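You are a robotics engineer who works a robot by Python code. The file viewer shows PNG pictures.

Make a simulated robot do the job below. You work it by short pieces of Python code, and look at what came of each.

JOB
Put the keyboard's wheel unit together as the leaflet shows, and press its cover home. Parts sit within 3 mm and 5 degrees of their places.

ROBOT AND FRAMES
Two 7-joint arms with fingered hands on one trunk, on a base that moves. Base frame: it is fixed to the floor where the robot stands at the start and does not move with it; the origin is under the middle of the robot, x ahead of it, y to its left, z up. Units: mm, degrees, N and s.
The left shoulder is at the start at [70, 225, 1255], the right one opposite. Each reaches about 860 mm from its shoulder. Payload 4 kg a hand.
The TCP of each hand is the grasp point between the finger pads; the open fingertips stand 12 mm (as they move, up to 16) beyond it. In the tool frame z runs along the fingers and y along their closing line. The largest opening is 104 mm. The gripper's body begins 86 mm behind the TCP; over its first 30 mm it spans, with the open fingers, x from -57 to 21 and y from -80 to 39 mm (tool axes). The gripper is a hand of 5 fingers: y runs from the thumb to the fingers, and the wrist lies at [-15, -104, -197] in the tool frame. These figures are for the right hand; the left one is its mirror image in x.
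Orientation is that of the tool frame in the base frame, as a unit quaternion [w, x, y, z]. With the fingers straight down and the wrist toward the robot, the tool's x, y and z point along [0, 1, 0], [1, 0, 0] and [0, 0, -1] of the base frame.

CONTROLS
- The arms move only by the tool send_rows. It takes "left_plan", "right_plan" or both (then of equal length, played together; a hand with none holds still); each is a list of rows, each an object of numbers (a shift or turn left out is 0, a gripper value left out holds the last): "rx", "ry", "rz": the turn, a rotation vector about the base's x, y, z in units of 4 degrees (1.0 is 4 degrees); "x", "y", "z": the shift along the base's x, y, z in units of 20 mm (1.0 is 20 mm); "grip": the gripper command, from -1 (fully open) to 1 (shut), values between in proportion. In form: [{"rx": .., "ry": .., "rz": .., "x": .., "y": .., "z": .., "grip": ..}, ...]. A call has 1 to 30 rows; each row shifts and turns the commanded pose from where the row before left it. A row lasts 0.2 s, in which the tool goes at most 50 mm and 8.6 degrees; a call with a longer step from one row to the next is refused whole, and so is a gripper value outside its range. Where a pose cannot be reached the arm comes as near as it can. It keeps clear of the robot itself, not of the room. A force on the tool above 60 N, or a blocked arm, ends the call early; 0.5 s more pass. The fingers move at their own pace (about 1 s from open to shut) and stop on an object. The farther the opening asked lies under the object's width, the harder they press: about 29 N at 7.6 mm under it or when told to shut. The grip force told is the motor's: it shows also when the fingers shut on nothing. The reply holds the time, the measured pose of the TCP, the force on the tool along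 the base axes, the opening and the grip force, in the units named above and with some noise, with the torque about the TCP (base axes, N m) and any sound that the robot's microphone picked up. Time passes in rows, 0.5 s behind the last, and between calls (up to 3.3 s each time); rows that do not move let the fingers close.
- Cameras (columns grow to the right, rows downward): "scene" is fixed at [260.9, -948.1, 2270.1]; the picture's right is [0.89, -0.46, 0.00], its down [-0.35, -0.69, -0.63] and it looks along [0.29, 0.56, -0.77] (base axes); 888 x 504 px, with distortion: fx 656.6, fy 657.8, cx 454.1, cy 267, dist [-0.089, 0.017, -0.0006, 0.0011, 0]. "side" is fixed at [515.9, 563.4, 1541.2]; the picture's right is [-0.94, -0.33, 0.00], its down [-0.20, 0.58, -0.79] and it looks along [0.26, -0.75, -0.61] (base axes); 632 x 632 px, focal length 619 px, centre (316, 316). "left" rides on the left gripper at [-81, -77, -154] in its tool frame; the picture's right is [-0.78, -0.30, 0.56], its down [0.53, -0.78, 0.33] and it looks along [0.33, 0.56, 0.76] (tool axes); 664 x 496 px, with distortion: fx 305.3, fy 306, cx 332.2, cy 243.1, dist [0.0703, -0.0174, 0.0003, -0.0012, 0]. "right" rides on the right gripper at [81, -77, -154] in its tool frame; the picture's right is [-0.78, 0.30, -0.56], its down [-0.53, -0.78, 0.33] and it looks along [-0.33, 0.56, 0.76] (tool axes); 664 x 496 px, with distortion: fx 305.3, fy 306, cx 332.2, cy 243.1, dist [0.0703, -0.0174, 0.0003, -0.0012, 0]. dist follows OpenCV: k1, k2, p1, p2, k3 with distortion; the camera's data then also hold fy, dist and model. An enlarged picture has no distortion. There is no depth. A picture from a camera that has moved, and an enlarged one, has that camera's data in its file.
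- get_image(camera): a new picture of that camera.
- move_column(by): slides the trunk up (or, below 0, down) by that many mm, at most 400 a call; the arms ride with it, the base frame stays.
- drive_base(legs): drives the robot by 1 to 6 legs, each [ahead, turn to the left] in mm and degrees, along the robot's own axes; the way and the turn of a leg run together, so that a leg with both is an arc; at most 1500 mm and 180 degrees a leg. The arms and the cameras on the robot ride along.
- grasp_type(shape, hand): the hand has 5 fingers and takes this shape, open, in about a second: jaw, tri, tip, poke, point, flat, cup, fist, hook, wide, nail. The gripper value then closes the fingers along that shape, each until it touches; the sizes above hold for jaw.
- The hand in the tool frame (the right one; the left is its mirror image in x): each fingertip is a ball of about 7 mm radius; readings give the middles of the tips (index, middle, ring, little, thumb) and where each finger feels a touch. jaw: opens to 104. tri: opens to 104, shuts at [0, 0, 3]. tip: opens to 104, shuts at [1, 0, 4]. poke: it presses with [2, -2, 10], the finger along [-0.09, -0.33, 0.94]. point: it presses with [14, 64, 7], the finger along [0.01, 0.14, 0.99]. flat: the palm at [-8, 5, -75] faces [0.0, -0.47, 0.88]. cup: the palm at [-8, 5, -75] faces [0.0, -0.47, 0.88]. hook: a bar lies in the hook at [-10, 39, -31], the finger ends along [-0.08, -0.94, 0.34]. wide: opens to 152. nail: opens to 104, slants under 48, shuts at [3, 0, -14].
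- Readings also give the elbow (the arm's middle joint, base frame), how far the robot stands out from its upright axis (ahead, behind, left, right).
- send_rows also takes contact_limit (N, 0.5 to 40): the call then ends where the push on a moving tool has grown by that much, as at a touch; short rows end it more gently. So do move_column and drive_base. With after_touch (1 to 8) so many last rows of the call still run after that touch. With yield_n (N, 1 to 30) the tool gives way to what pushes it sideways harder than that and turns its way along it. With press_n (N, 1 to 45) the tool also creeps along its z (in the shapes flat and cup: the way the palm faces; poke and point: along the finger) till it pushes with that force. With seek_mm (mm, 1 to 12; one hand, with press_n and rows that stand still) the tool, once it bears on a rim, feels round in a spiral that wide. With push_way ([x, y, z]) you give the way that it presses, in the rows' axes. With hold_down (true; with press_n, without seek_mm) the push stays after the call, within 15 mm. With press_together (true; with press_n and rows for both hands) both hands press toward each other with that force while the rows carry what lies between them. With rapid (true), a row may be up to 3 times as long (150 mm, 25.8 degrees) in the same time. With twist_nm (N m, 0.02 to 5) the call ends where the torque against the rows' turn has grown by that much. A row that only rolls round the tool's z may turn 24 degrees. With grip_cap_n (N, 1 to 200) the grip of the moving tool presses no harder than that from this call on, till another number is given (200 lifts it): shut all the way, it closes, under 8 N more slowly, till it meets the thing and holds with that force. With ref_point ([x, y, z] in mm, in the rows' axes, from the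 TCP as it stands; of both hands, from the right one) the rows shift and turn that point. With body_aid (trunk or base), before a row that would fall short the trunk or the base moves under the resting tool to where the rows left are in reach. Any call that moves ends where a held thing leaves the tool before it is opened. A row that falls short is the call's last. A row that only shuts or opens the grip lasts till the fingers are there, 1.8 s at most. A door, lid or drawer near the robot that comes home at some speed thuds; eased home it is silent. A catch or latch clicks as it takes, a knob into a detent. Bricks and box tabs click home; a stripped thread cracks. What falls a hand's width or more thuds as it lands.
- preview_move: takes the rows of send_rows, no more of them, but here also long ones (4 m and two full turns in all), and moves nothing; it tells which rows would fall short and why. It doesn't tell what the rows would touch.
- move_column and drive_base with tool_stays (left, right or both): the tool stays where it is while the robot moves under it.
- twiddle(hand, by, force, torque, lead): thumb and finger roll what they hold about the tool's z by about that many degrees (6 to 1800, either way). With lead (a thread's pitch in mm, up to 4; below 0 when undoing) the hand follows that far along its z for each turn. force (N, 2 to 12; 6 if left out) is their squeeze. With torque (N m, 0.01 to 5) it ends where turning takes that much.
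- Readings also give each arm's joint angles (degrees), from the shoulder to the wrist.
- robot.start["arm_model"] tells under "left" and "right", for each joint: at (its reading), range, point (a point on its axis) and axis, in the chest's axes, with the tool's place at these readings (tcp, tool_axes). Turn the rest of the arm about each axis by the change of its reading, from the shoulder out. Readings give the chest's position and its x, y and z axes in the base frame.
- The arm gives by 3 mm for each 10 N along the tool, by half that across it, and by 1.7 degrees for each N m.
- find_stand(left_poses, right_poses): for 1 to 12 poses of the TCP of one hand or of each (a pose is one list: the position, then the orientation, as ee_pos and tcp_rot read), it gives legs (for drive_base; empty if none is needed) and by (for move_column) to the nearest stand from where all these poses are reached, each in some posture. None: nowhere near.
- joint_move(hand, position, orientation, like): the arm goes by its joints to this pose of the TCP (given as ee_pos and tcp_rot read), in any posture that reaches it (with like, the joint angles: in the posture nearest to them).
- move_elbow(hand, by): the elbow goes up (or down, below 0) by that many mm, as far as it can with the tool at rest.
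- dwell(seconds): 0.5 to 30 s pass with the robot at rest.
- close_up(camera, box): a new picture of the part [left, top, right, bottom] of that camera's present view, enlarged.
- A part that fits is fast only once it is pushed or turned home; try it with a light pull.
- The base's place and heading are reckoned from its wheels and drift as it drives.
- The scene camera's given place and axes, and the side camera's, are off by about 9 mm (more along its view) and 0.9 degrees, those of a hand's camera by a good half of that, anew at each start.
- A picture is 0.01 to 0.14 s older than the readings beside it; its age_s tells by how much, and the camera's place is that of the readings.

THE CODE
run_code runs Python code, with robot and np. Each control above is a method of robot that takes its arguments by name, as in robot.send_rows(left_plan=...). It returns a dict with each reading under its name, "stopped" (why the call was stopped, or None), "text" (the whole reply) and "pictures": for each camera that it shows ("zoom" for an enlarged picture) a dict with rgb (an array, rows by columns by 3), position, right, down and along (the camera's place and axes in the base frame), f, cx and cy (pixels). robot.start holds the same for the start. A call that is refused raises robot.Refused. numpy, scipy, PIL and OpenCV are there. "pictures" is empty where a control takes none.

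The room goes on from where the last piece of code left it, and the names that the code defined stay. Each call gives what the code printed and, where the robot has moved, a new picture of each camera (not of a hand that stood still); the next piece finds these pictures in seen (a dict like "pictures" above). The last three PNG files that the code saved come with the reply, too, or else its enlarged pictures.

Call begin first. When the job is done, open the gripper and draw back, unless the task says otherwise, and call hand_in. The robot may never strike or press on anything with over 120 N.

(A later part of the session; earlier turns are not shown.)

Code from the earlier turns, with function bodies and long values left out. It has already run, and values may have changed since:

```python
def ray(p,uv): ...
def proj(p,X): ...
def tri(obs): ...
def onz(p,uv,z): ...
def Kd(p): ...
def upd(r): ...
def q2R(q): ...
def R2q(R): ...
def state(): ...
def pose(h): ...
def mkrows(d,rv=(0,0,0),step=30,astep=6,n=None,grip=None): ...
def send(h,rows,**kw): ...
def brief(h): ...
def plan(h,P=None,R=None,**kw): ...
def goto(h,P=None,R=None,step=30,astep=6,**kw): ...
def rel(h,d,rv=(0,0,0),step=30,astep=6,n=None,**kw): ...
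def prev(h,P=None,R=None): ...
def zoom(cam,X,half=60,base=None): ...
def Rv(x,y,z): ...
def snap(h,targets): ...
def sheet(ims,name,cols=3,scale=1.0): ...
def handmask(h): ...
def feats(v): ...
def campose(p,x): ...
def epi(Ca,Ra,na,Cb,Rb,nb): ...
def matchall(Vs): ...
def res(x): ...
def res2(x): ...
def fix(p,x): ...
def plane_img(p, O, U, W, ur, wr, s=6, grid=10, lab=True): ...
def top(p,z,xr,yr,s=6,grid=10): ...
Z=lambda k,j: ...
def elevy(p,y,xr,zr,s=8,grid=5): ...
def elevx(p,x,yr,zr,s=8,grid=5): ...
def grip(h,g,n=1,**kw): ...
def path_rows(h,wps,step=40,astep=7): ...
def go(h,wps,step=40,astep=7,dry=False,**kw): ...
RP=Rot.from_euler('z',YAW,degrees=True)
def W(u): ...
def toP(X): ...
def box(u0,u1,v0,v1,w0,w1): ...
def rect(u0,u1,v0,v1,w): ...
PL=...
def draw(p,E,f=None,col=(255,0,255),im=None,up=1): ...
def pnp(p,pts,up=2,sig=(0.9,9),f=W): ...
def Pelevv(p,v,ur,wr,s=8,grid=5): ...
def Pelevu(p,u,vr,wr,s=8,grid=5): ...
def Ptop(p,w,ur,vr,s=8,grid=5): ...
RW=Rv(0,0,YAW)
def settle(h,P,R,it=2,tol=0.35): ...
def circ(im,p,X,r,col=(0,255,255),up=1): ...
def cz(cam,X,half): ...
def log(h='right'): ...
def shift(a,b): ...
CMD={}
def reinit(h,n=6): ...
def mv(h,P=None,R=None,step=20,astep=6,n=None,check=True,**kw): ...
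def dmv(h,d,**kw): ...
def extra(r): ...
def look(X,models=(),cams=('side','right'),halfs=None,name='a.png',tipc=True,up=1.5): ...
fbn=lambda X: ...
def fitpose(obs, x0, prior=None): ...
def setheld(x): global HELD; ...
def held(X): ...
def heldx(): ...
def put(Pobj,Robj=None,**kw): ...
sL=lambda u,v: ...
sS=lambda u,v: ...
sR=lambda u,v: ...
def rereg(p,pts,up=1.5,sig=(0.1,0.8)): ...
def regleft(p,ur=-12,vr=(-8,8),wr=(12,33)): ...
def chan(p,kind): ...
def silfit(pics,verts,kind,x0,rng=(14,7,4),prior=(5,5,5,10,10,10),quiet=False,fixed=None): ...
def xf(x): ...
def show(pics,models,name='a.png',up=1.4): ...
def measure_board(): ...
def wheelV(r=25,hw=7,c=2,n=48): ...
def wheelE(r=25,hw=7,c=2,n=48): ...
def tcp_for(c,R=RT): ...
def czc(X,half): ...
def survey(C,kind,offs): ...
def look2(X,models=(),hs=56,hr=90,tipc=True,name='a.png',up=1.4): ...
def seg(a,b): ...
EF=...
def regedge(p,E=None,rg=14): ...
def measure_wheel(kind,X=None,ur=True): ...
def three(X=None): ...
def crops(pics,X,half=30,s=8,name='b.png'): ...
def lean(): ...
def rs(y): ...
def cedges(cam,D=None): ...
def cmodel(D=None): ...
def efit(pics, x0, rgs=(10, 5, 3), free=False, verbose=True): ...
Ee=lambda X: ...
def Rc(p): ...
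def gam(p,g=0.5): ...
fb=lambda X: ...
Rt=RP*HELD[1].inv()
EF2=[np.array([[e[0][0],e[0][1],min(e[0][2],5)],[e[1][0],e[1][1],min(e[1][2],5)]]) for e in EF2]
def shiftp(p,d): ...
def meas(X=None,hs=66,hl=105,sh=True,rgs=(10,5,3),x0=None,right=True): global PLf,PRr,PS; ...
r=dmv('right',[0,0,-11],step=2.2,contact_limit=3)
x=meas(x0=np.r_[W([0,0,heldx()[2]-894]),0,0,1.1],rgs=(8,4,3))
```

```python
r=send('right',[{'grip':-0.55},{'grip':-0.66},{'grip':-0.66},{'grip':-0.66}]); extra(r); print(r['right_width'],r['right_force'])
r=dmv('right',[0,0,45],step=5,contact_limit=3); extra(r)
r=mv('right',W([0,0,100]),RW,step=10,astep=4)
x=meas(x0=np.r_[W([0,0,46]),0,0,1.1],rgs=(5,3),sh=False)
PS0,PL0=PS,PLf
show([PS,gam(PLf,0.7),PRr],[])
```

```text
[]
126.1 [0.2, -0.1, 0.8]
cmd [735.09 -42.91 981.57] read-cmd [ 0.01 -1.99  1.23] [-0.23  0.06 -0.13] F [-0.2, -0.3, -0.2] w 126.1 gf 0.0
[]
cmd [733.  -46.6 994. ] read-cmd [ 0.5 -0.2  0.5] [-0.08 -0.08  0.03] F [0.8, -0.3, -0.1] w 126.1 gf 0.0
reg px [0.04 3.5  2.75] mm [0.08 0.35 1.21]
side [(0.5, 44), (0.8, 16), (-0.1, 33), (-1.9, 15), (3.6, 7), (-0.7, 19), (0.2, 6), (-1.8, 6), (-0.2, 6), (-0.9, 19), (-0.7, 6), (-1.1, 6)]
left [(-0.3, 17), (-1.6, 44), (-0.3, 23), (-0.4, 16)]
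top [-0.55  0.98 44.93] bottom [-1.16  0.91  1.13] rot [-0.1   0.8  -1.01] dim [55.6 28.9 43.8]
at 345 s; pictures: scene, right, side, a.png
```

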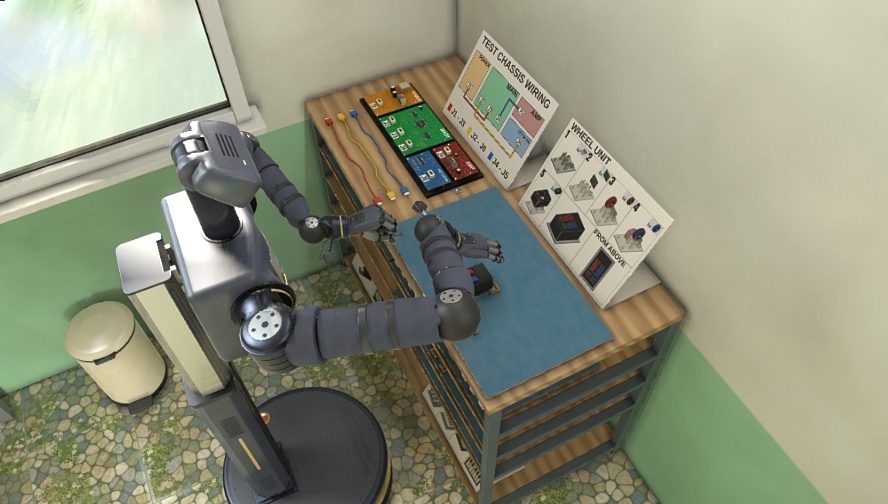

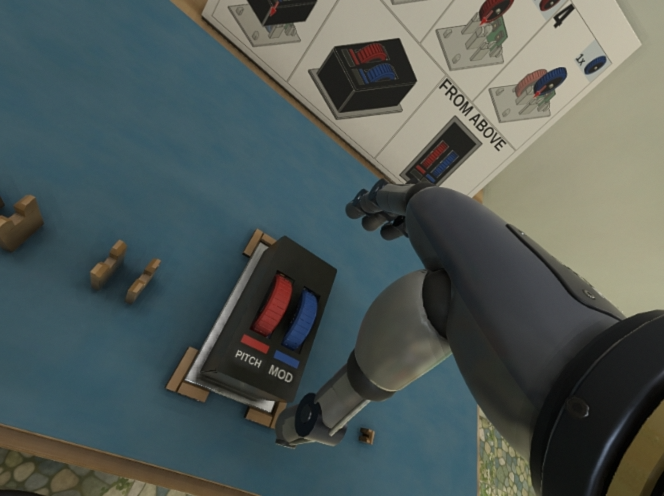

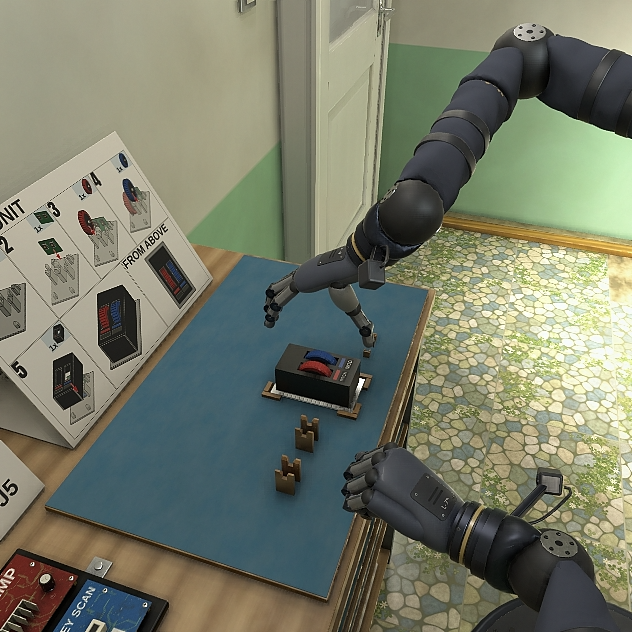

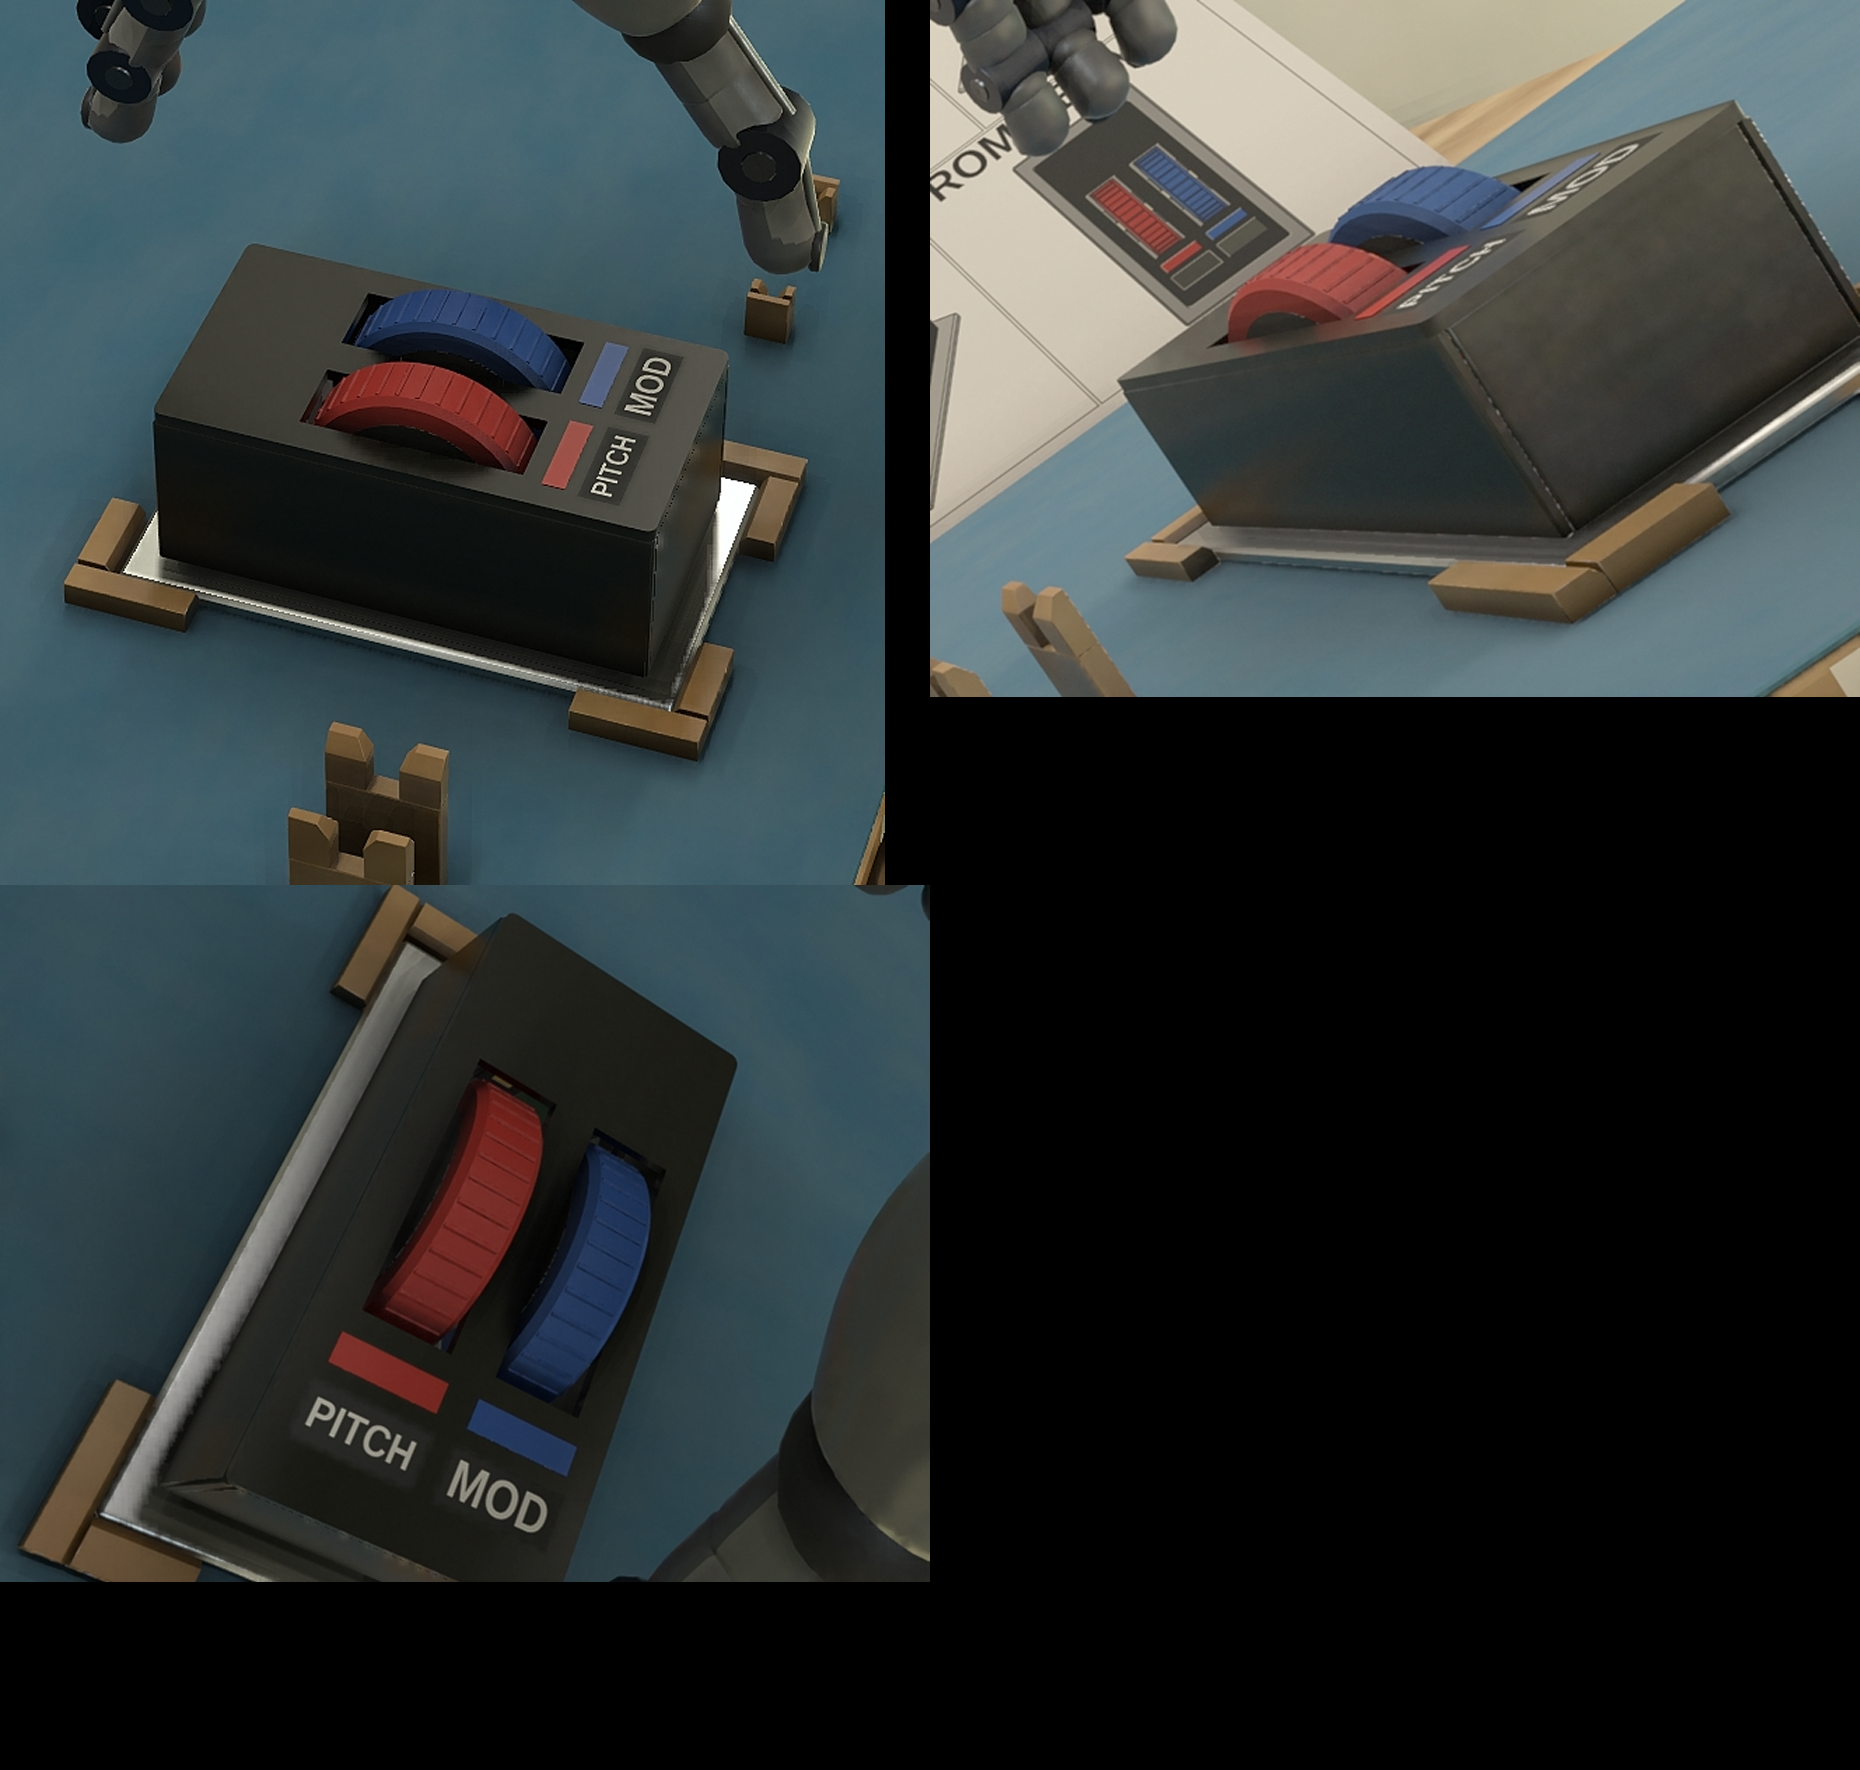

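```python
r=upd(robot.grasp_type(shape='jaw',hand='right'))
r=send('right',[{'grip':-0.35}]*5)
print(r['right_width']); T=[]
for i in range(3):
    r=upd(robot.dwell(seconds=0.5)); T.append(r['right_fingertips'])
print(np.round(np.mean(np.array(T,float),0),1))
r=mv('right',W([0,1.5,62]),RW,step=8,contact_limit=3); extra(r)
pics=look2(W([0,0,45]),[],hs=66,hr=100)
```

```text
71.0
[[  6.5  41.7   4.5]
 [-11.4  42.1   4.2]
 [-26.8  43.1  -0.4]
 [-43.4  43.4 -13.2]
 [ -0.3 -42.9   3.1]]
cmd [732.97 -45.1  956.  ] read-cmd [ 0.43 -1.5   1.5 ] [-0.16 -0.33 -0.13] F [0.2, 0.0, 0.8] w 71.0 gf 0.0
[]
at 351 s; pictures: scene, right, side, a.png
```

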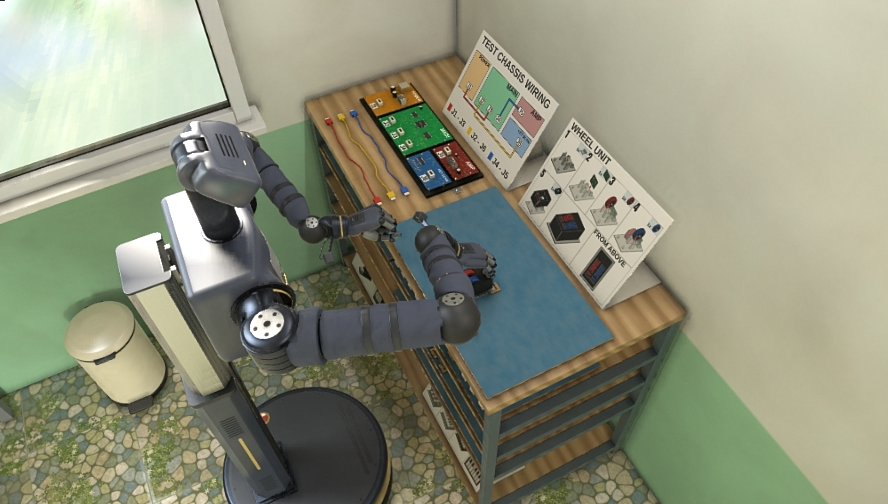

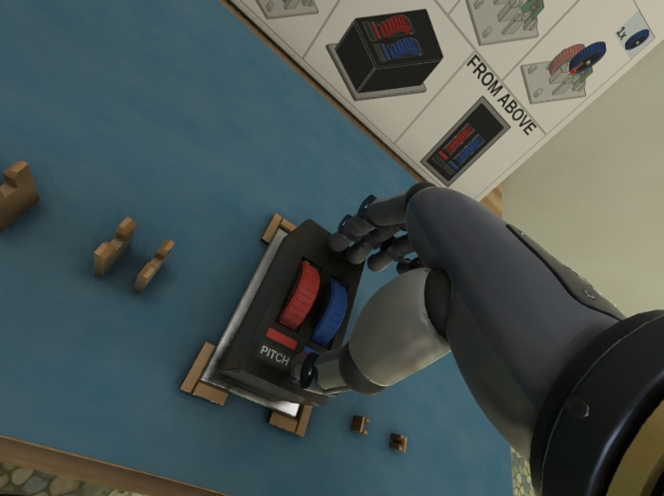

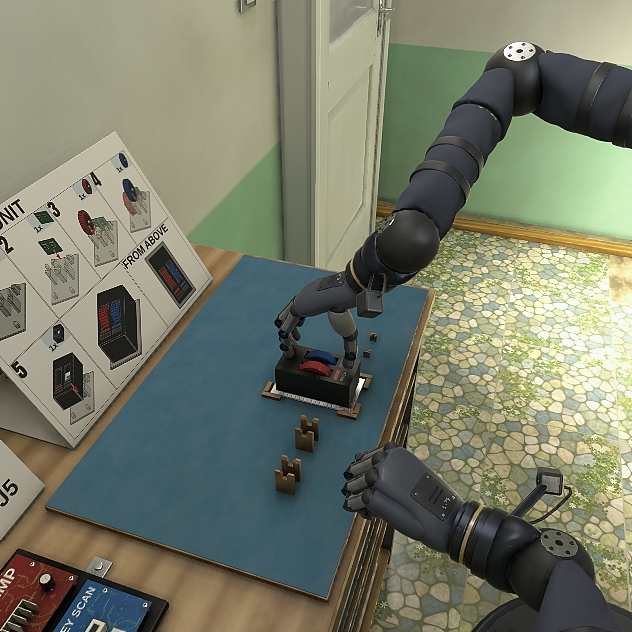

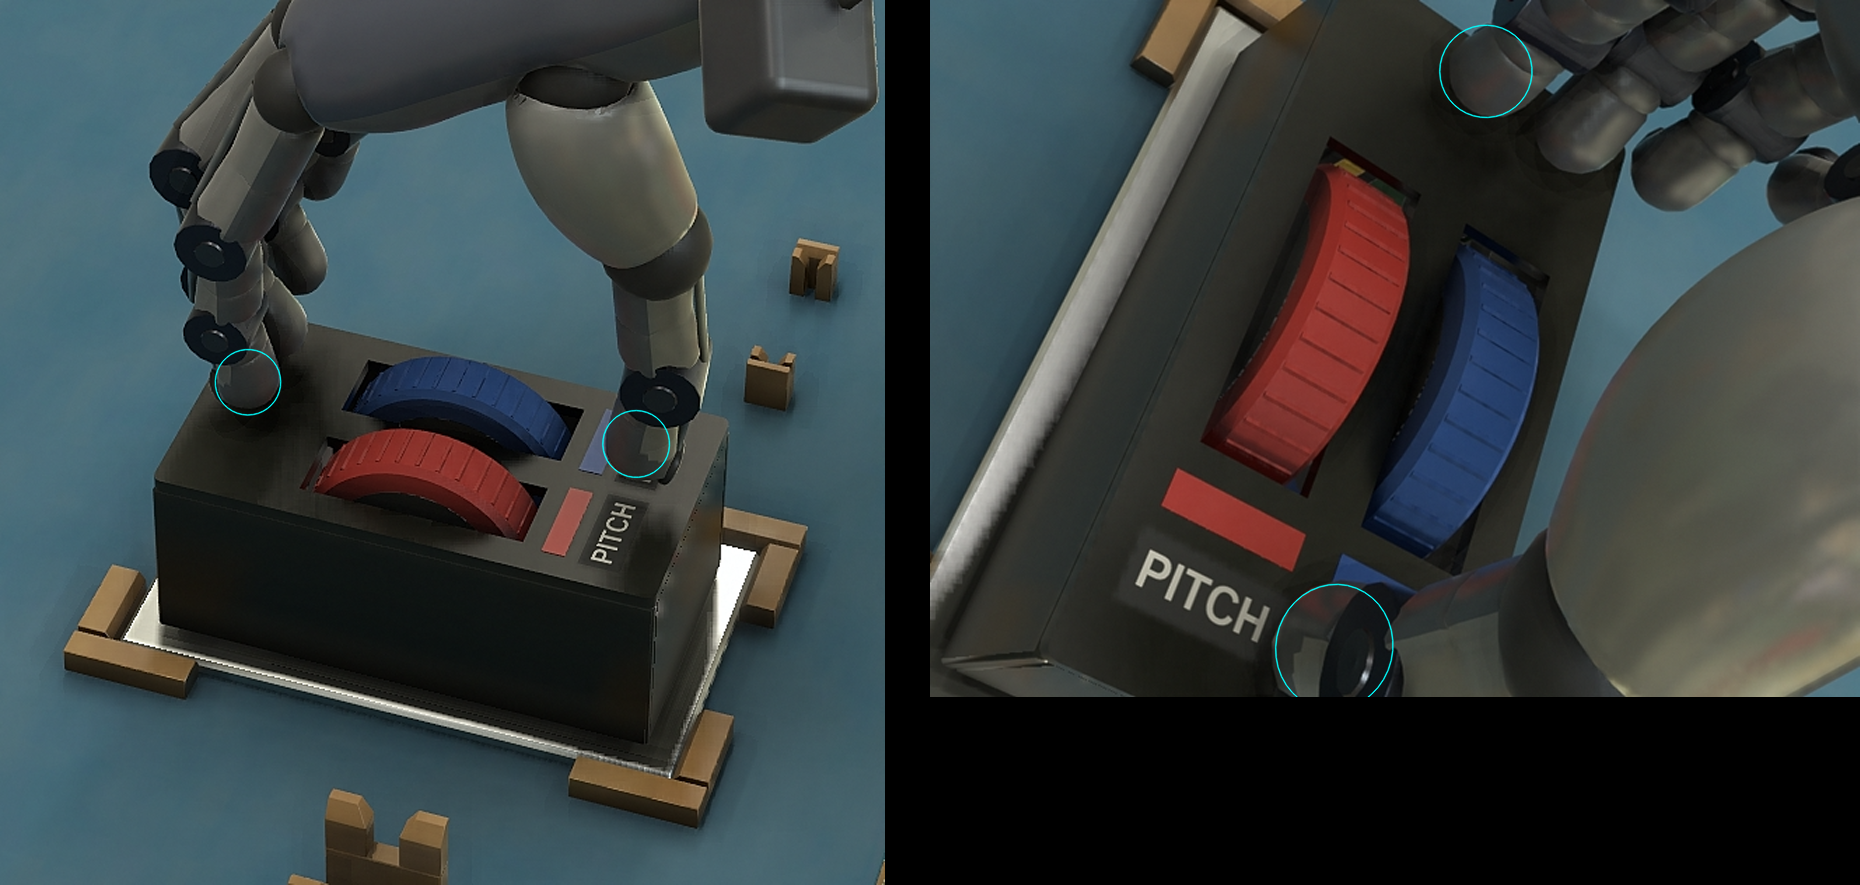

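```python
r=dmv('right',[0,0.5,-10],step=1.5,contact_limit=3); extra(r)
print(r['right_ee_pos'],r['right_wrist_torque'])
r=send('right',[{}]*8,press_n=10)
print('\n'.join(l for l in r['text'].split('\n') if not l.startswith('left')))
```

```text
STOPPED: stopped in row 7 (right hand): the force on the tool changed by as much as was asked; the commanded pose now lies on the row's line, as far along as the tool got
cmd [733.6 -44.9 951.3] read-cmd [0. 0. 0.] [0. 0. 0.] F [-0.2, -0.2, 0.6] w 70.6 gf 0.2
['right_touch: [-, [-7.7, 42.4, 11.5], -, -, -]', 'heard: snap']
[733.6, -44.9, 951.3] [0.04, -0.05, -0.01]
time_s: 354.6
right_ee_pos: [733.7, -44.8, 951.0]
right_tcp_rot: [0.003, 0.7, 0.714, 0.004]
right_force: [-0.8, -0.7, 9.2]
right_mean force: [-0.01, 0.12, 8.79]
right_wrist_torque: [-0.05, -0.11, 0.0]
right_width: 69.9
right_grip_force: 0.0
right_shape: jaw
right_fingertips: [[6.5, 41.7, 4.5], [-11.4, 42.1, 4.2], [-26.8, 43.1, -0.4], [-43.4, 43.4, -13.2], [-0.3, -42.9, 3.1]]
right_touch: [-, [-8.6, 41.6, 12.9], -, -, [3.9, -48.0, 10.4]]
right_joint angles: [93.4, 23.3, -113.2, 102.4, -132.5, 65.3, -85.6]
right_elbow: [551.6, -340.9, 1260.4]
right joints allow a turn about the tool's z of: [290.0, -50.0]
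trunk travel left (down, up): [-747.0, 193.0]
robot x, y, heading: [170.3, 0.4, -0.1]
stands out: [632.0, 270.0, 571.0, 409.0]
chest position: [170.4, -0.3, 1251.9]
chest axes: [[1.0, -0.0003, 0.001], [0.0003, 1.0, -0.0002], [-0.001, 0.0002, 1.0]]
at 355 s; pictures: scene, right, side
```

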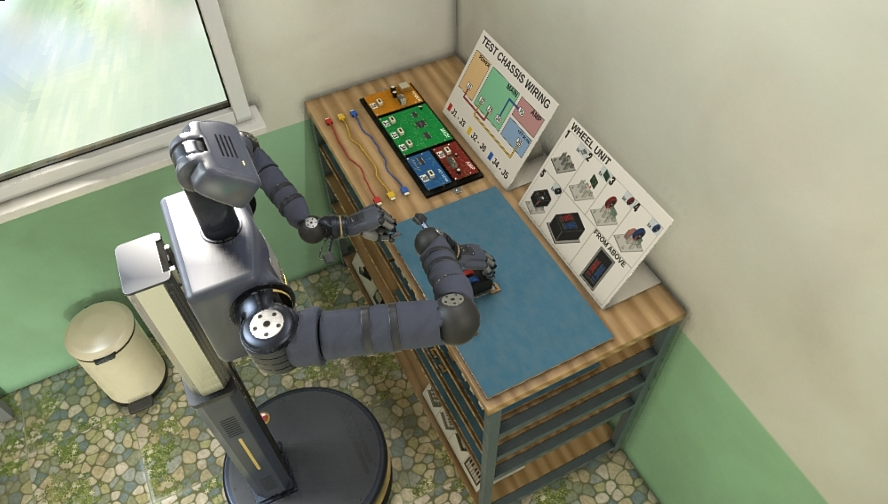

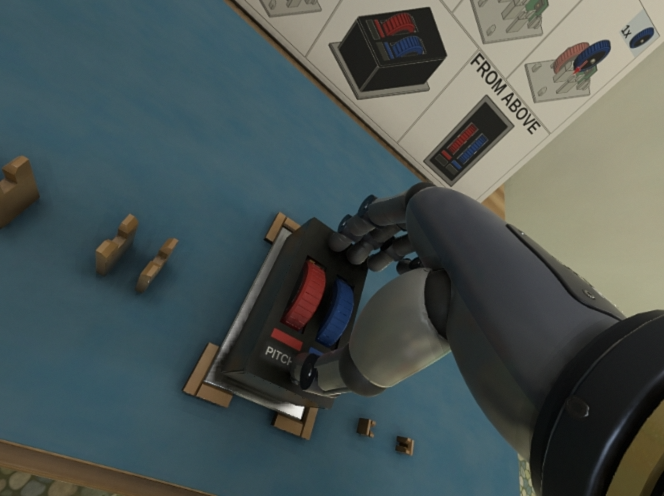

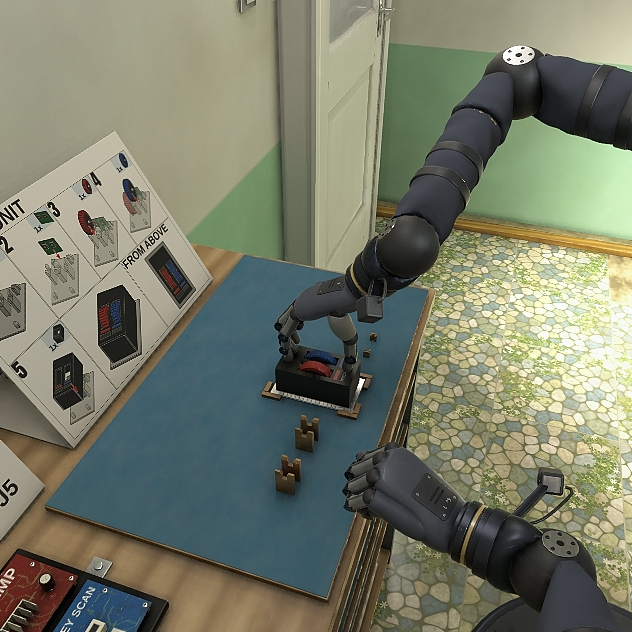

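```python
r=send('right',[{}]*10,press_n=20)
print('\n'.join(l for l in r['text'].split('\n') if not l.startswith('left') and any(k in l for k in ['ee_pos','force','torque','touch','heard','stop'])))
r=send('right',[{'z':0.2}]*3+[{'z':0.5}]*3); extra(r); print(r['right_ee_pos'],r['right_force'])
CMD['right']=list(pose('right'))
r=mv('right',W([0,0,100]),RW,step=10)
x=meas(x0=np.r_[W([0,0,45]),0,0,1.1],rgs=(5,3),sh=False)
show([PS,gam(PLf,0.7),PS0,gam(PL0,0.7)],[])
```

```text
right_ee_pos: [733.8, -44.6, 950.3]
right_force: [-1.0, -1.9, 21.8]
right_mean force: [-0.19, -1.58, 19.07]
right_wrist_torque: [-0.01, 0.4, -0.05]
right_grip_force: 1.2
right_touch: [[10.2, 42.9, 12.1], [-9.6, 42.2, 11.0], -, -, [2.3, -49.1, 10.7]]
[]
[731.9, -45.1, 980.1] [0.2, 0.0, 0.0]
cmd [733.  -46.6 994. ] read-cmd [ 1.4 -1.2  0.6] [-0.08 -0.24 -0.13] F [-0.3, 0.3, 0.4] w 70.4 gf 0.2
reg px [ 0.04 -2.5   1.25] mm [ 0.06 -0.78 -0.14]
side [(0.1, 44), (0.1, 16), (-0.6, 33), (-0.4, 15), (0.8, 6), (0.2, 19), (0.1, 6), (-2.2, 6), (0.6, 6), (-0.3, 19), (0.2, 6), (-1.6, 6)]
left [(-0.2, 17), (0.4, 44), (-0.1, 22), (0.3, 16)]
top [-0.3   0.4  43.76] bottom [-0.6   0.13 -0.04] rot [-0.34  0.39 -0.8 ] dim [55.6 28.9 43.8]
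at 359 s; pictures: scene, right, side, a.png
```

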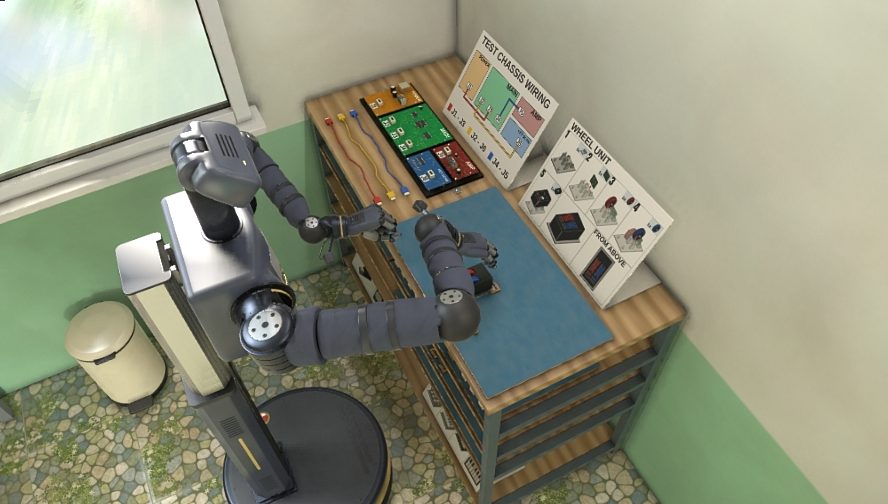

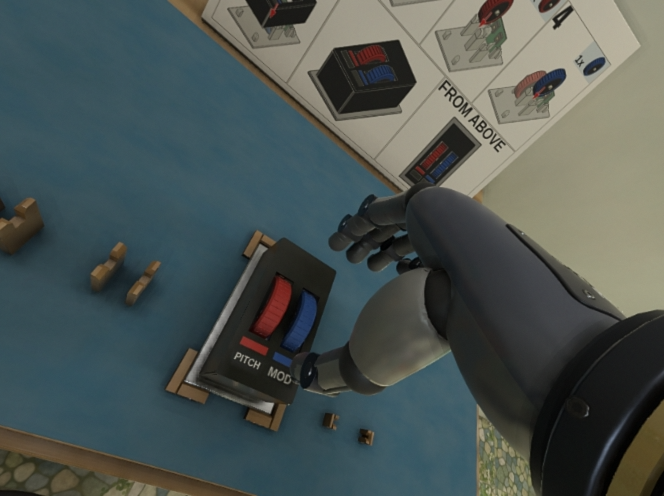

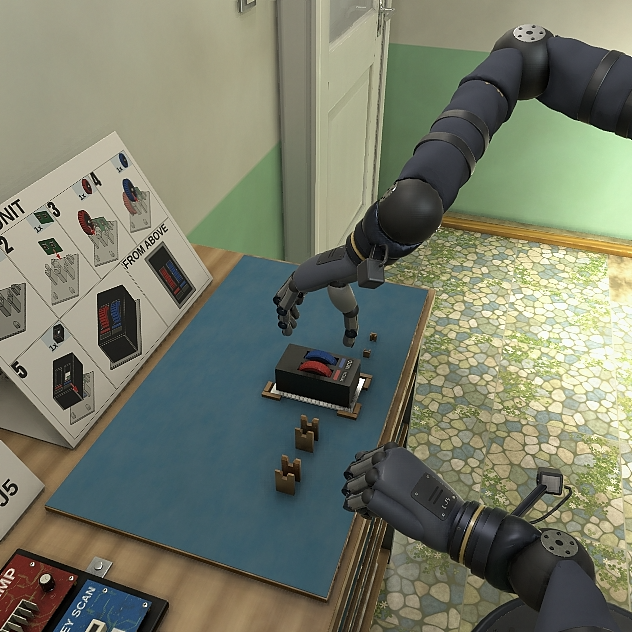

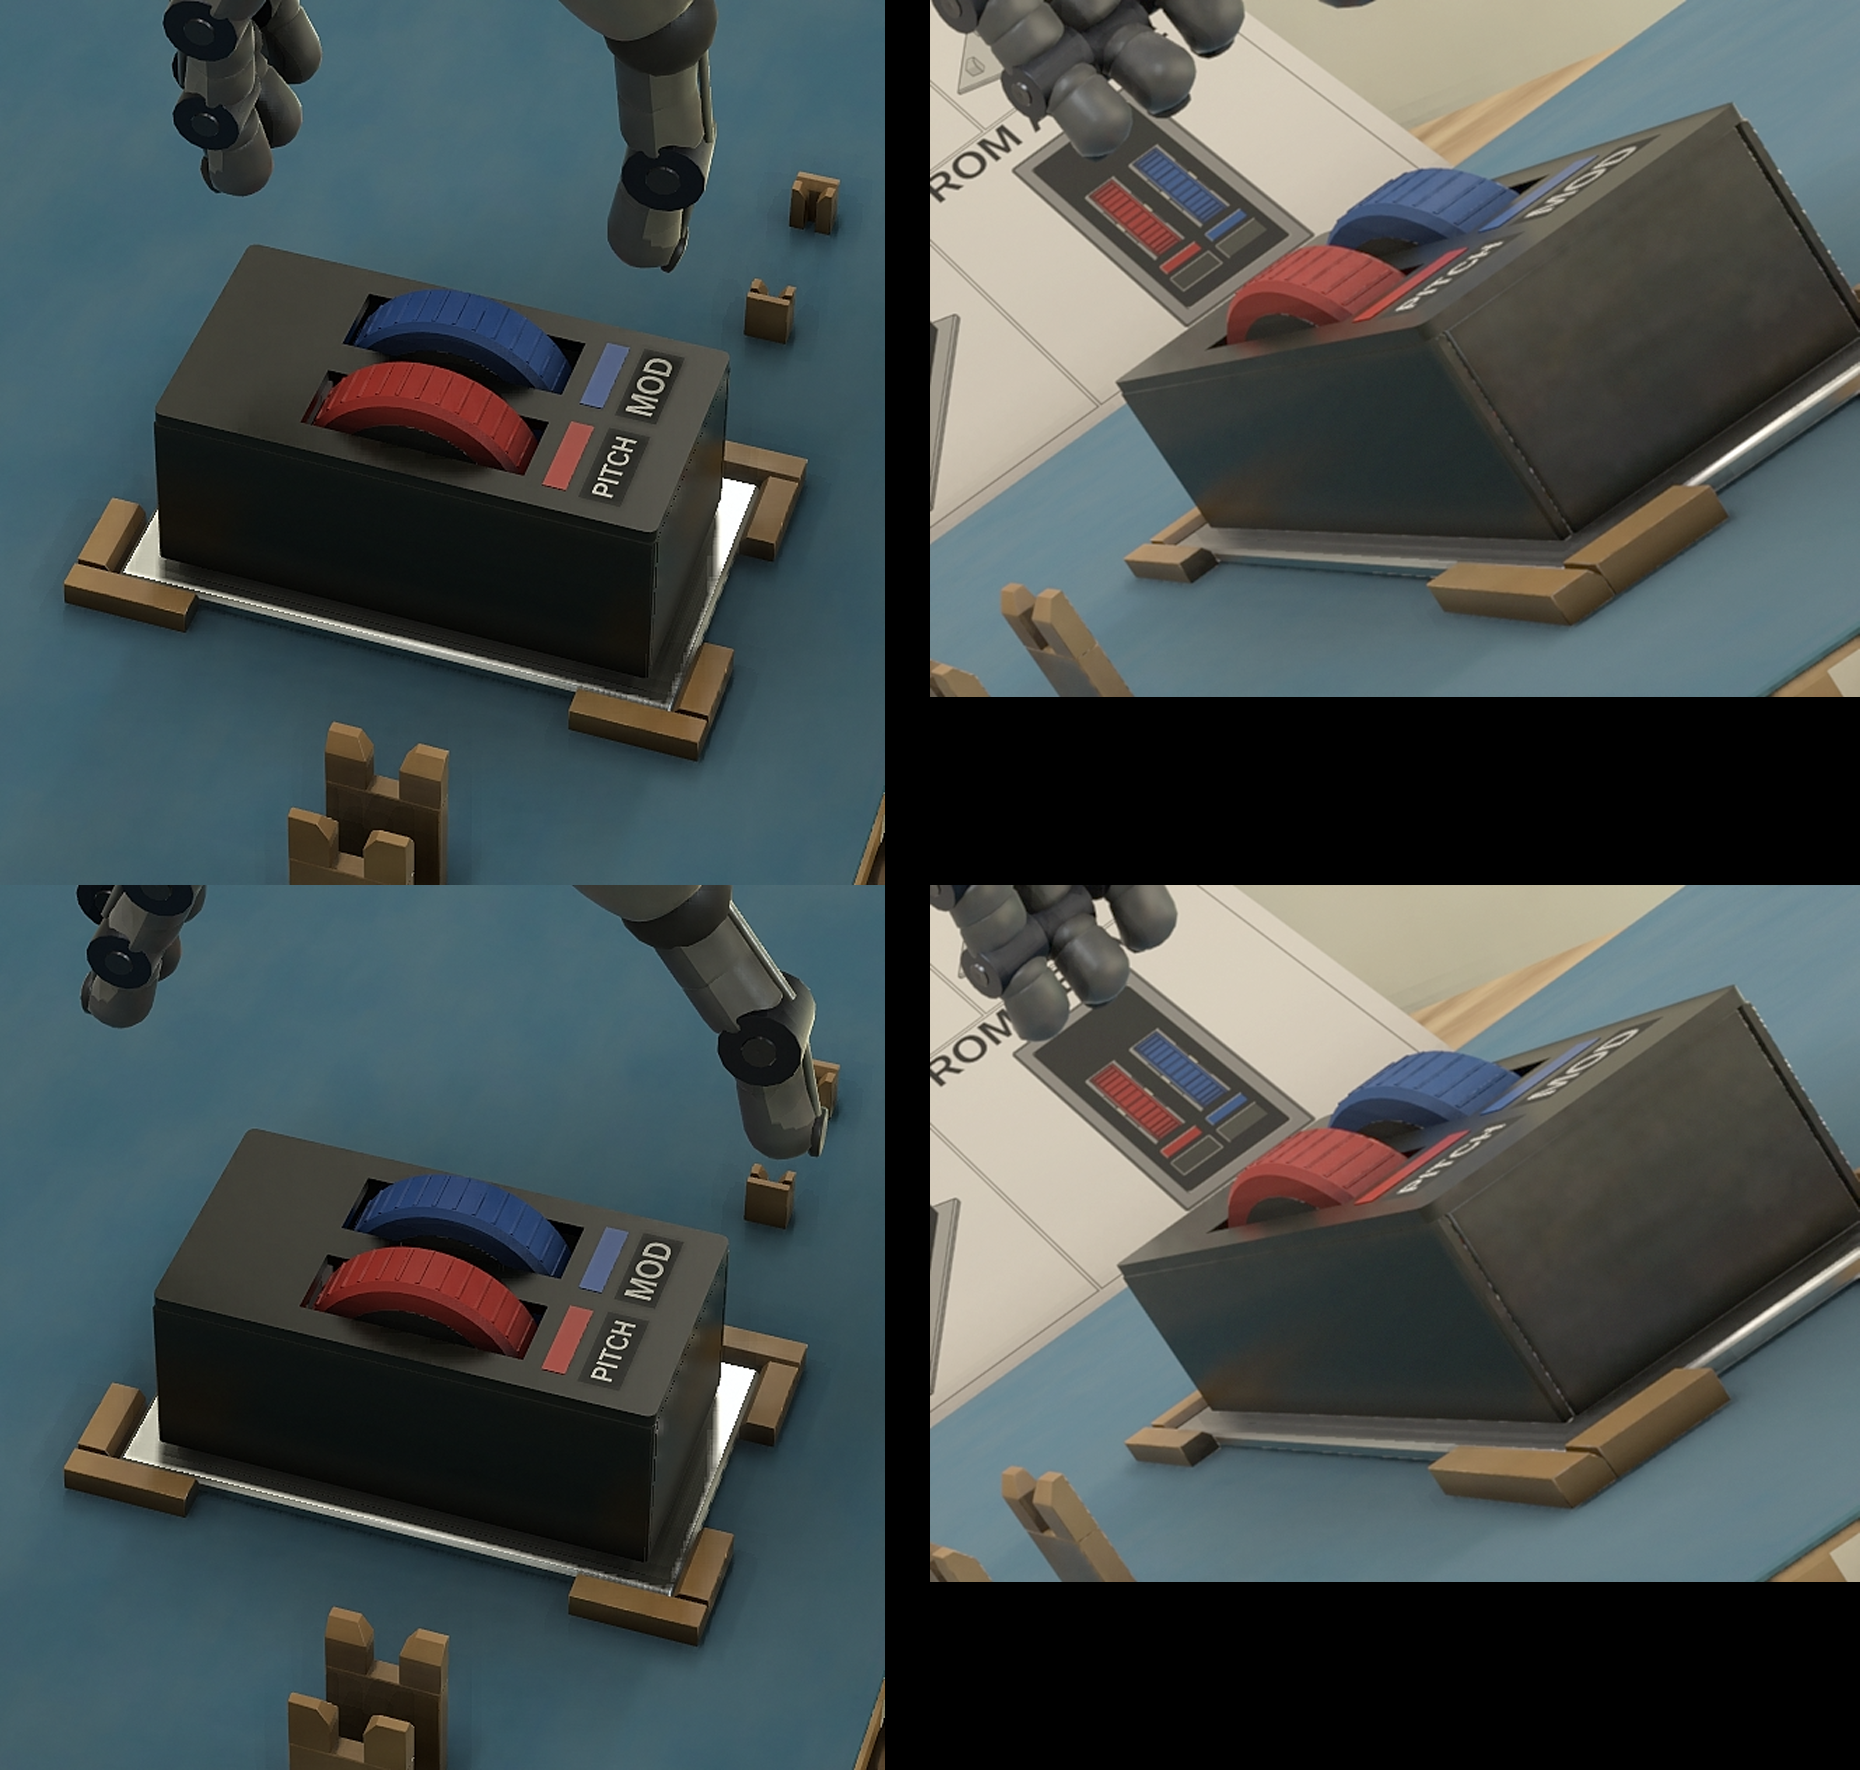

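```python
r=upd(robot.grasp_type(shape='wide',hand='right'))
r=send('right',[{'grip':-0.68}]*4); print(r['right_width'])
r=mv('right',W([-1,3,62]),RW,step=8,contact_limit=2.5); extra(r)
print(r['right_fingertips'])
r=mv('right',W([-1,3,33]),RW,step=4,contact_limit=2); extra(r)
pics=look2(W([0,0,35]),[],hs=70,hr=110)
```

```text
128.2
cmd [731.94 -43.62 956.  ] read-cmd [ 0.46 -0.58 -1.9 ] [-0.08 -0.24 -0.13] F [0.1, 0.0, 0.0] w 128.2 gf 0.1
[]
[[6.5, 69.9, -5.0], [-10.1, 71.4, -3.4], [-28.0, 72.5, -7.3], [-43.4, 68.9, -27.8], [-0.2, -72.0, -5.2]]
cmd [731.94 -43.62 927.  ] read-cmd [ 1.06 -0.88  0.5 ] [-0.16 -0.16 -0.05] F [0.0, 1.2, 0.6] w 128.2 gf 0.0
[]
at 366 s; pictures: scene, right, side, a.png
```

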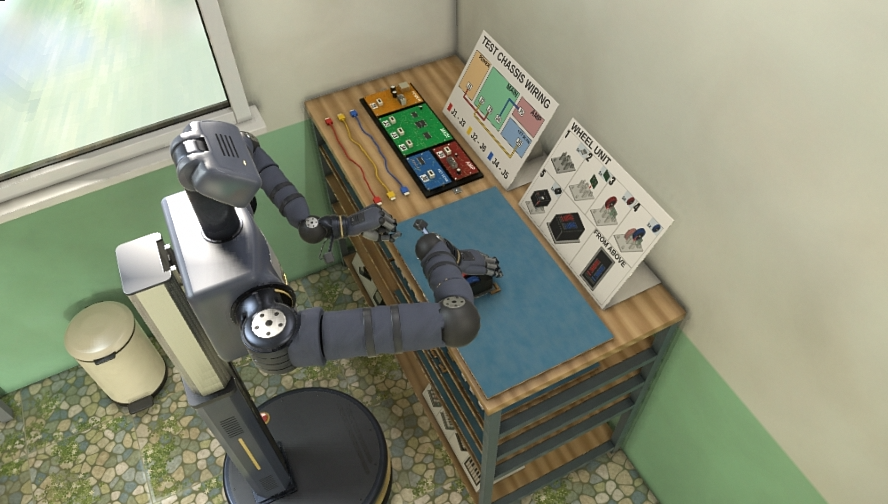

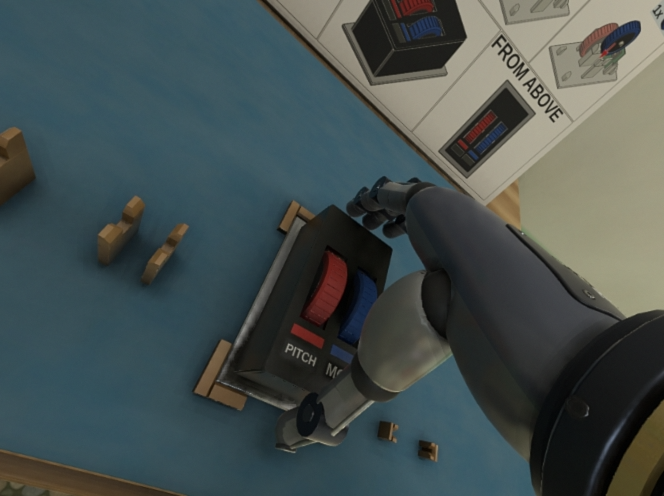

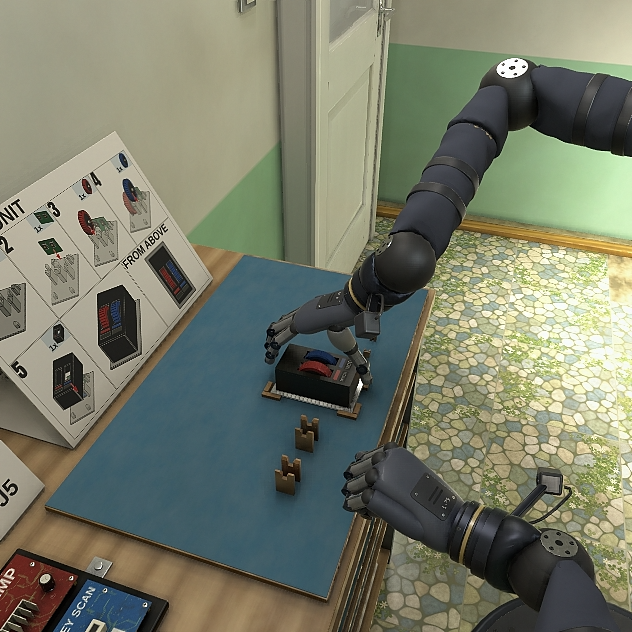

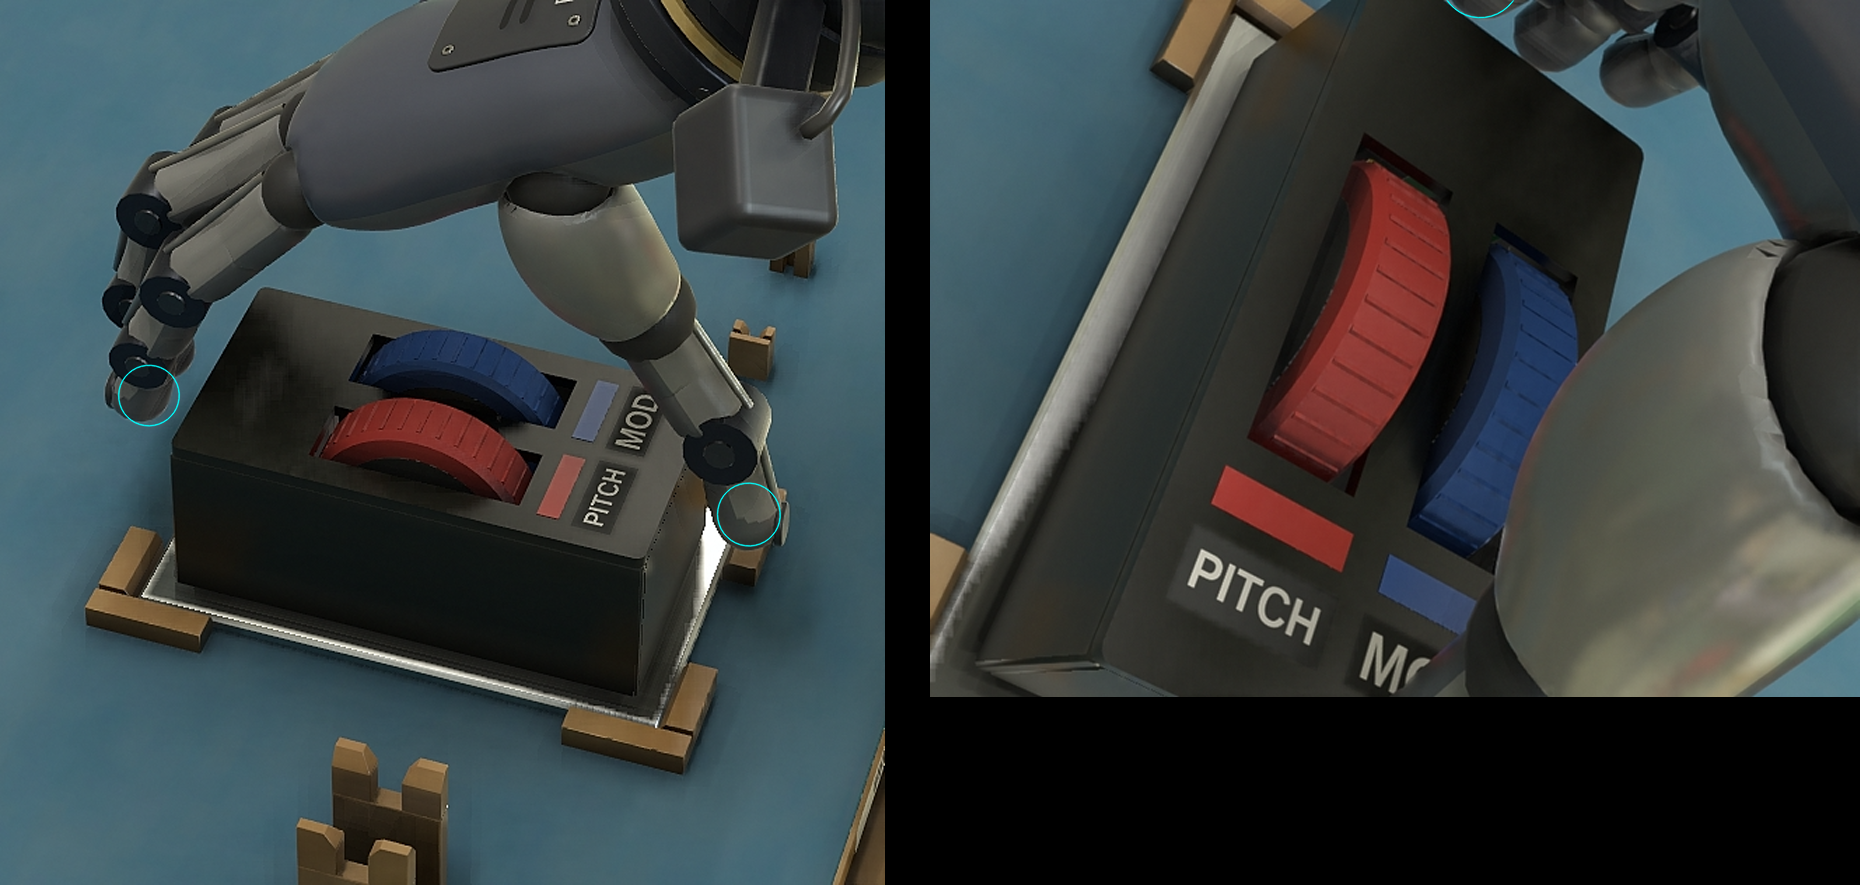

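```python
r=send('right',[{'grip':-0.58},{'grip':-0.58},{'grip':-0.5},{'grip':-0.5},{'grip':-0.5},{'grip':-0.42},{'grip':-0.42},{'grip':-0.42}],grip_cap_n=6); extra(r)
print(r['right_width'],r['right_grip_force'],r.get('right_mean force'))
A1=cz('left',W([-35,25,5]),45); S1=cz('side',W([0,20,15]),55)
r=send('right',[{'z':0.025}]*5+[{}]*3,contact_limit=2); extra(r)
print(r['right_ee_pos'],r['right_width'],r['right_grip_force'],r['right_force'],r.get('right_mean force'))
A2=cz('left',W([-35,25,5]),45); S2=cz('side',W([0,20,15]),55)
show([gam(A1,0.7),gam(A2,0.7),S1,S2],[])
```

```text
['right_touch: [[7.4, 56.1, -9.5], -, [-27.2, 55.6, -4.1], -, [0.8, -53.8, -8.6]]']
114.9 6.1 [-1.05, -0.23, 0.28]
['right_touch: [[6.8, 55.3, -8.4], -, [-27.2, 55.4, -2.6], -, [1.0, -53.5, -8.6]]']
[732.9, -42.7, 929.1] 113.0 6.2 [-1.4, 0.2, -1.7] [-1.9, 0.22, -0.95]
at 372 s; pictures: scene, right, side, a.png
```

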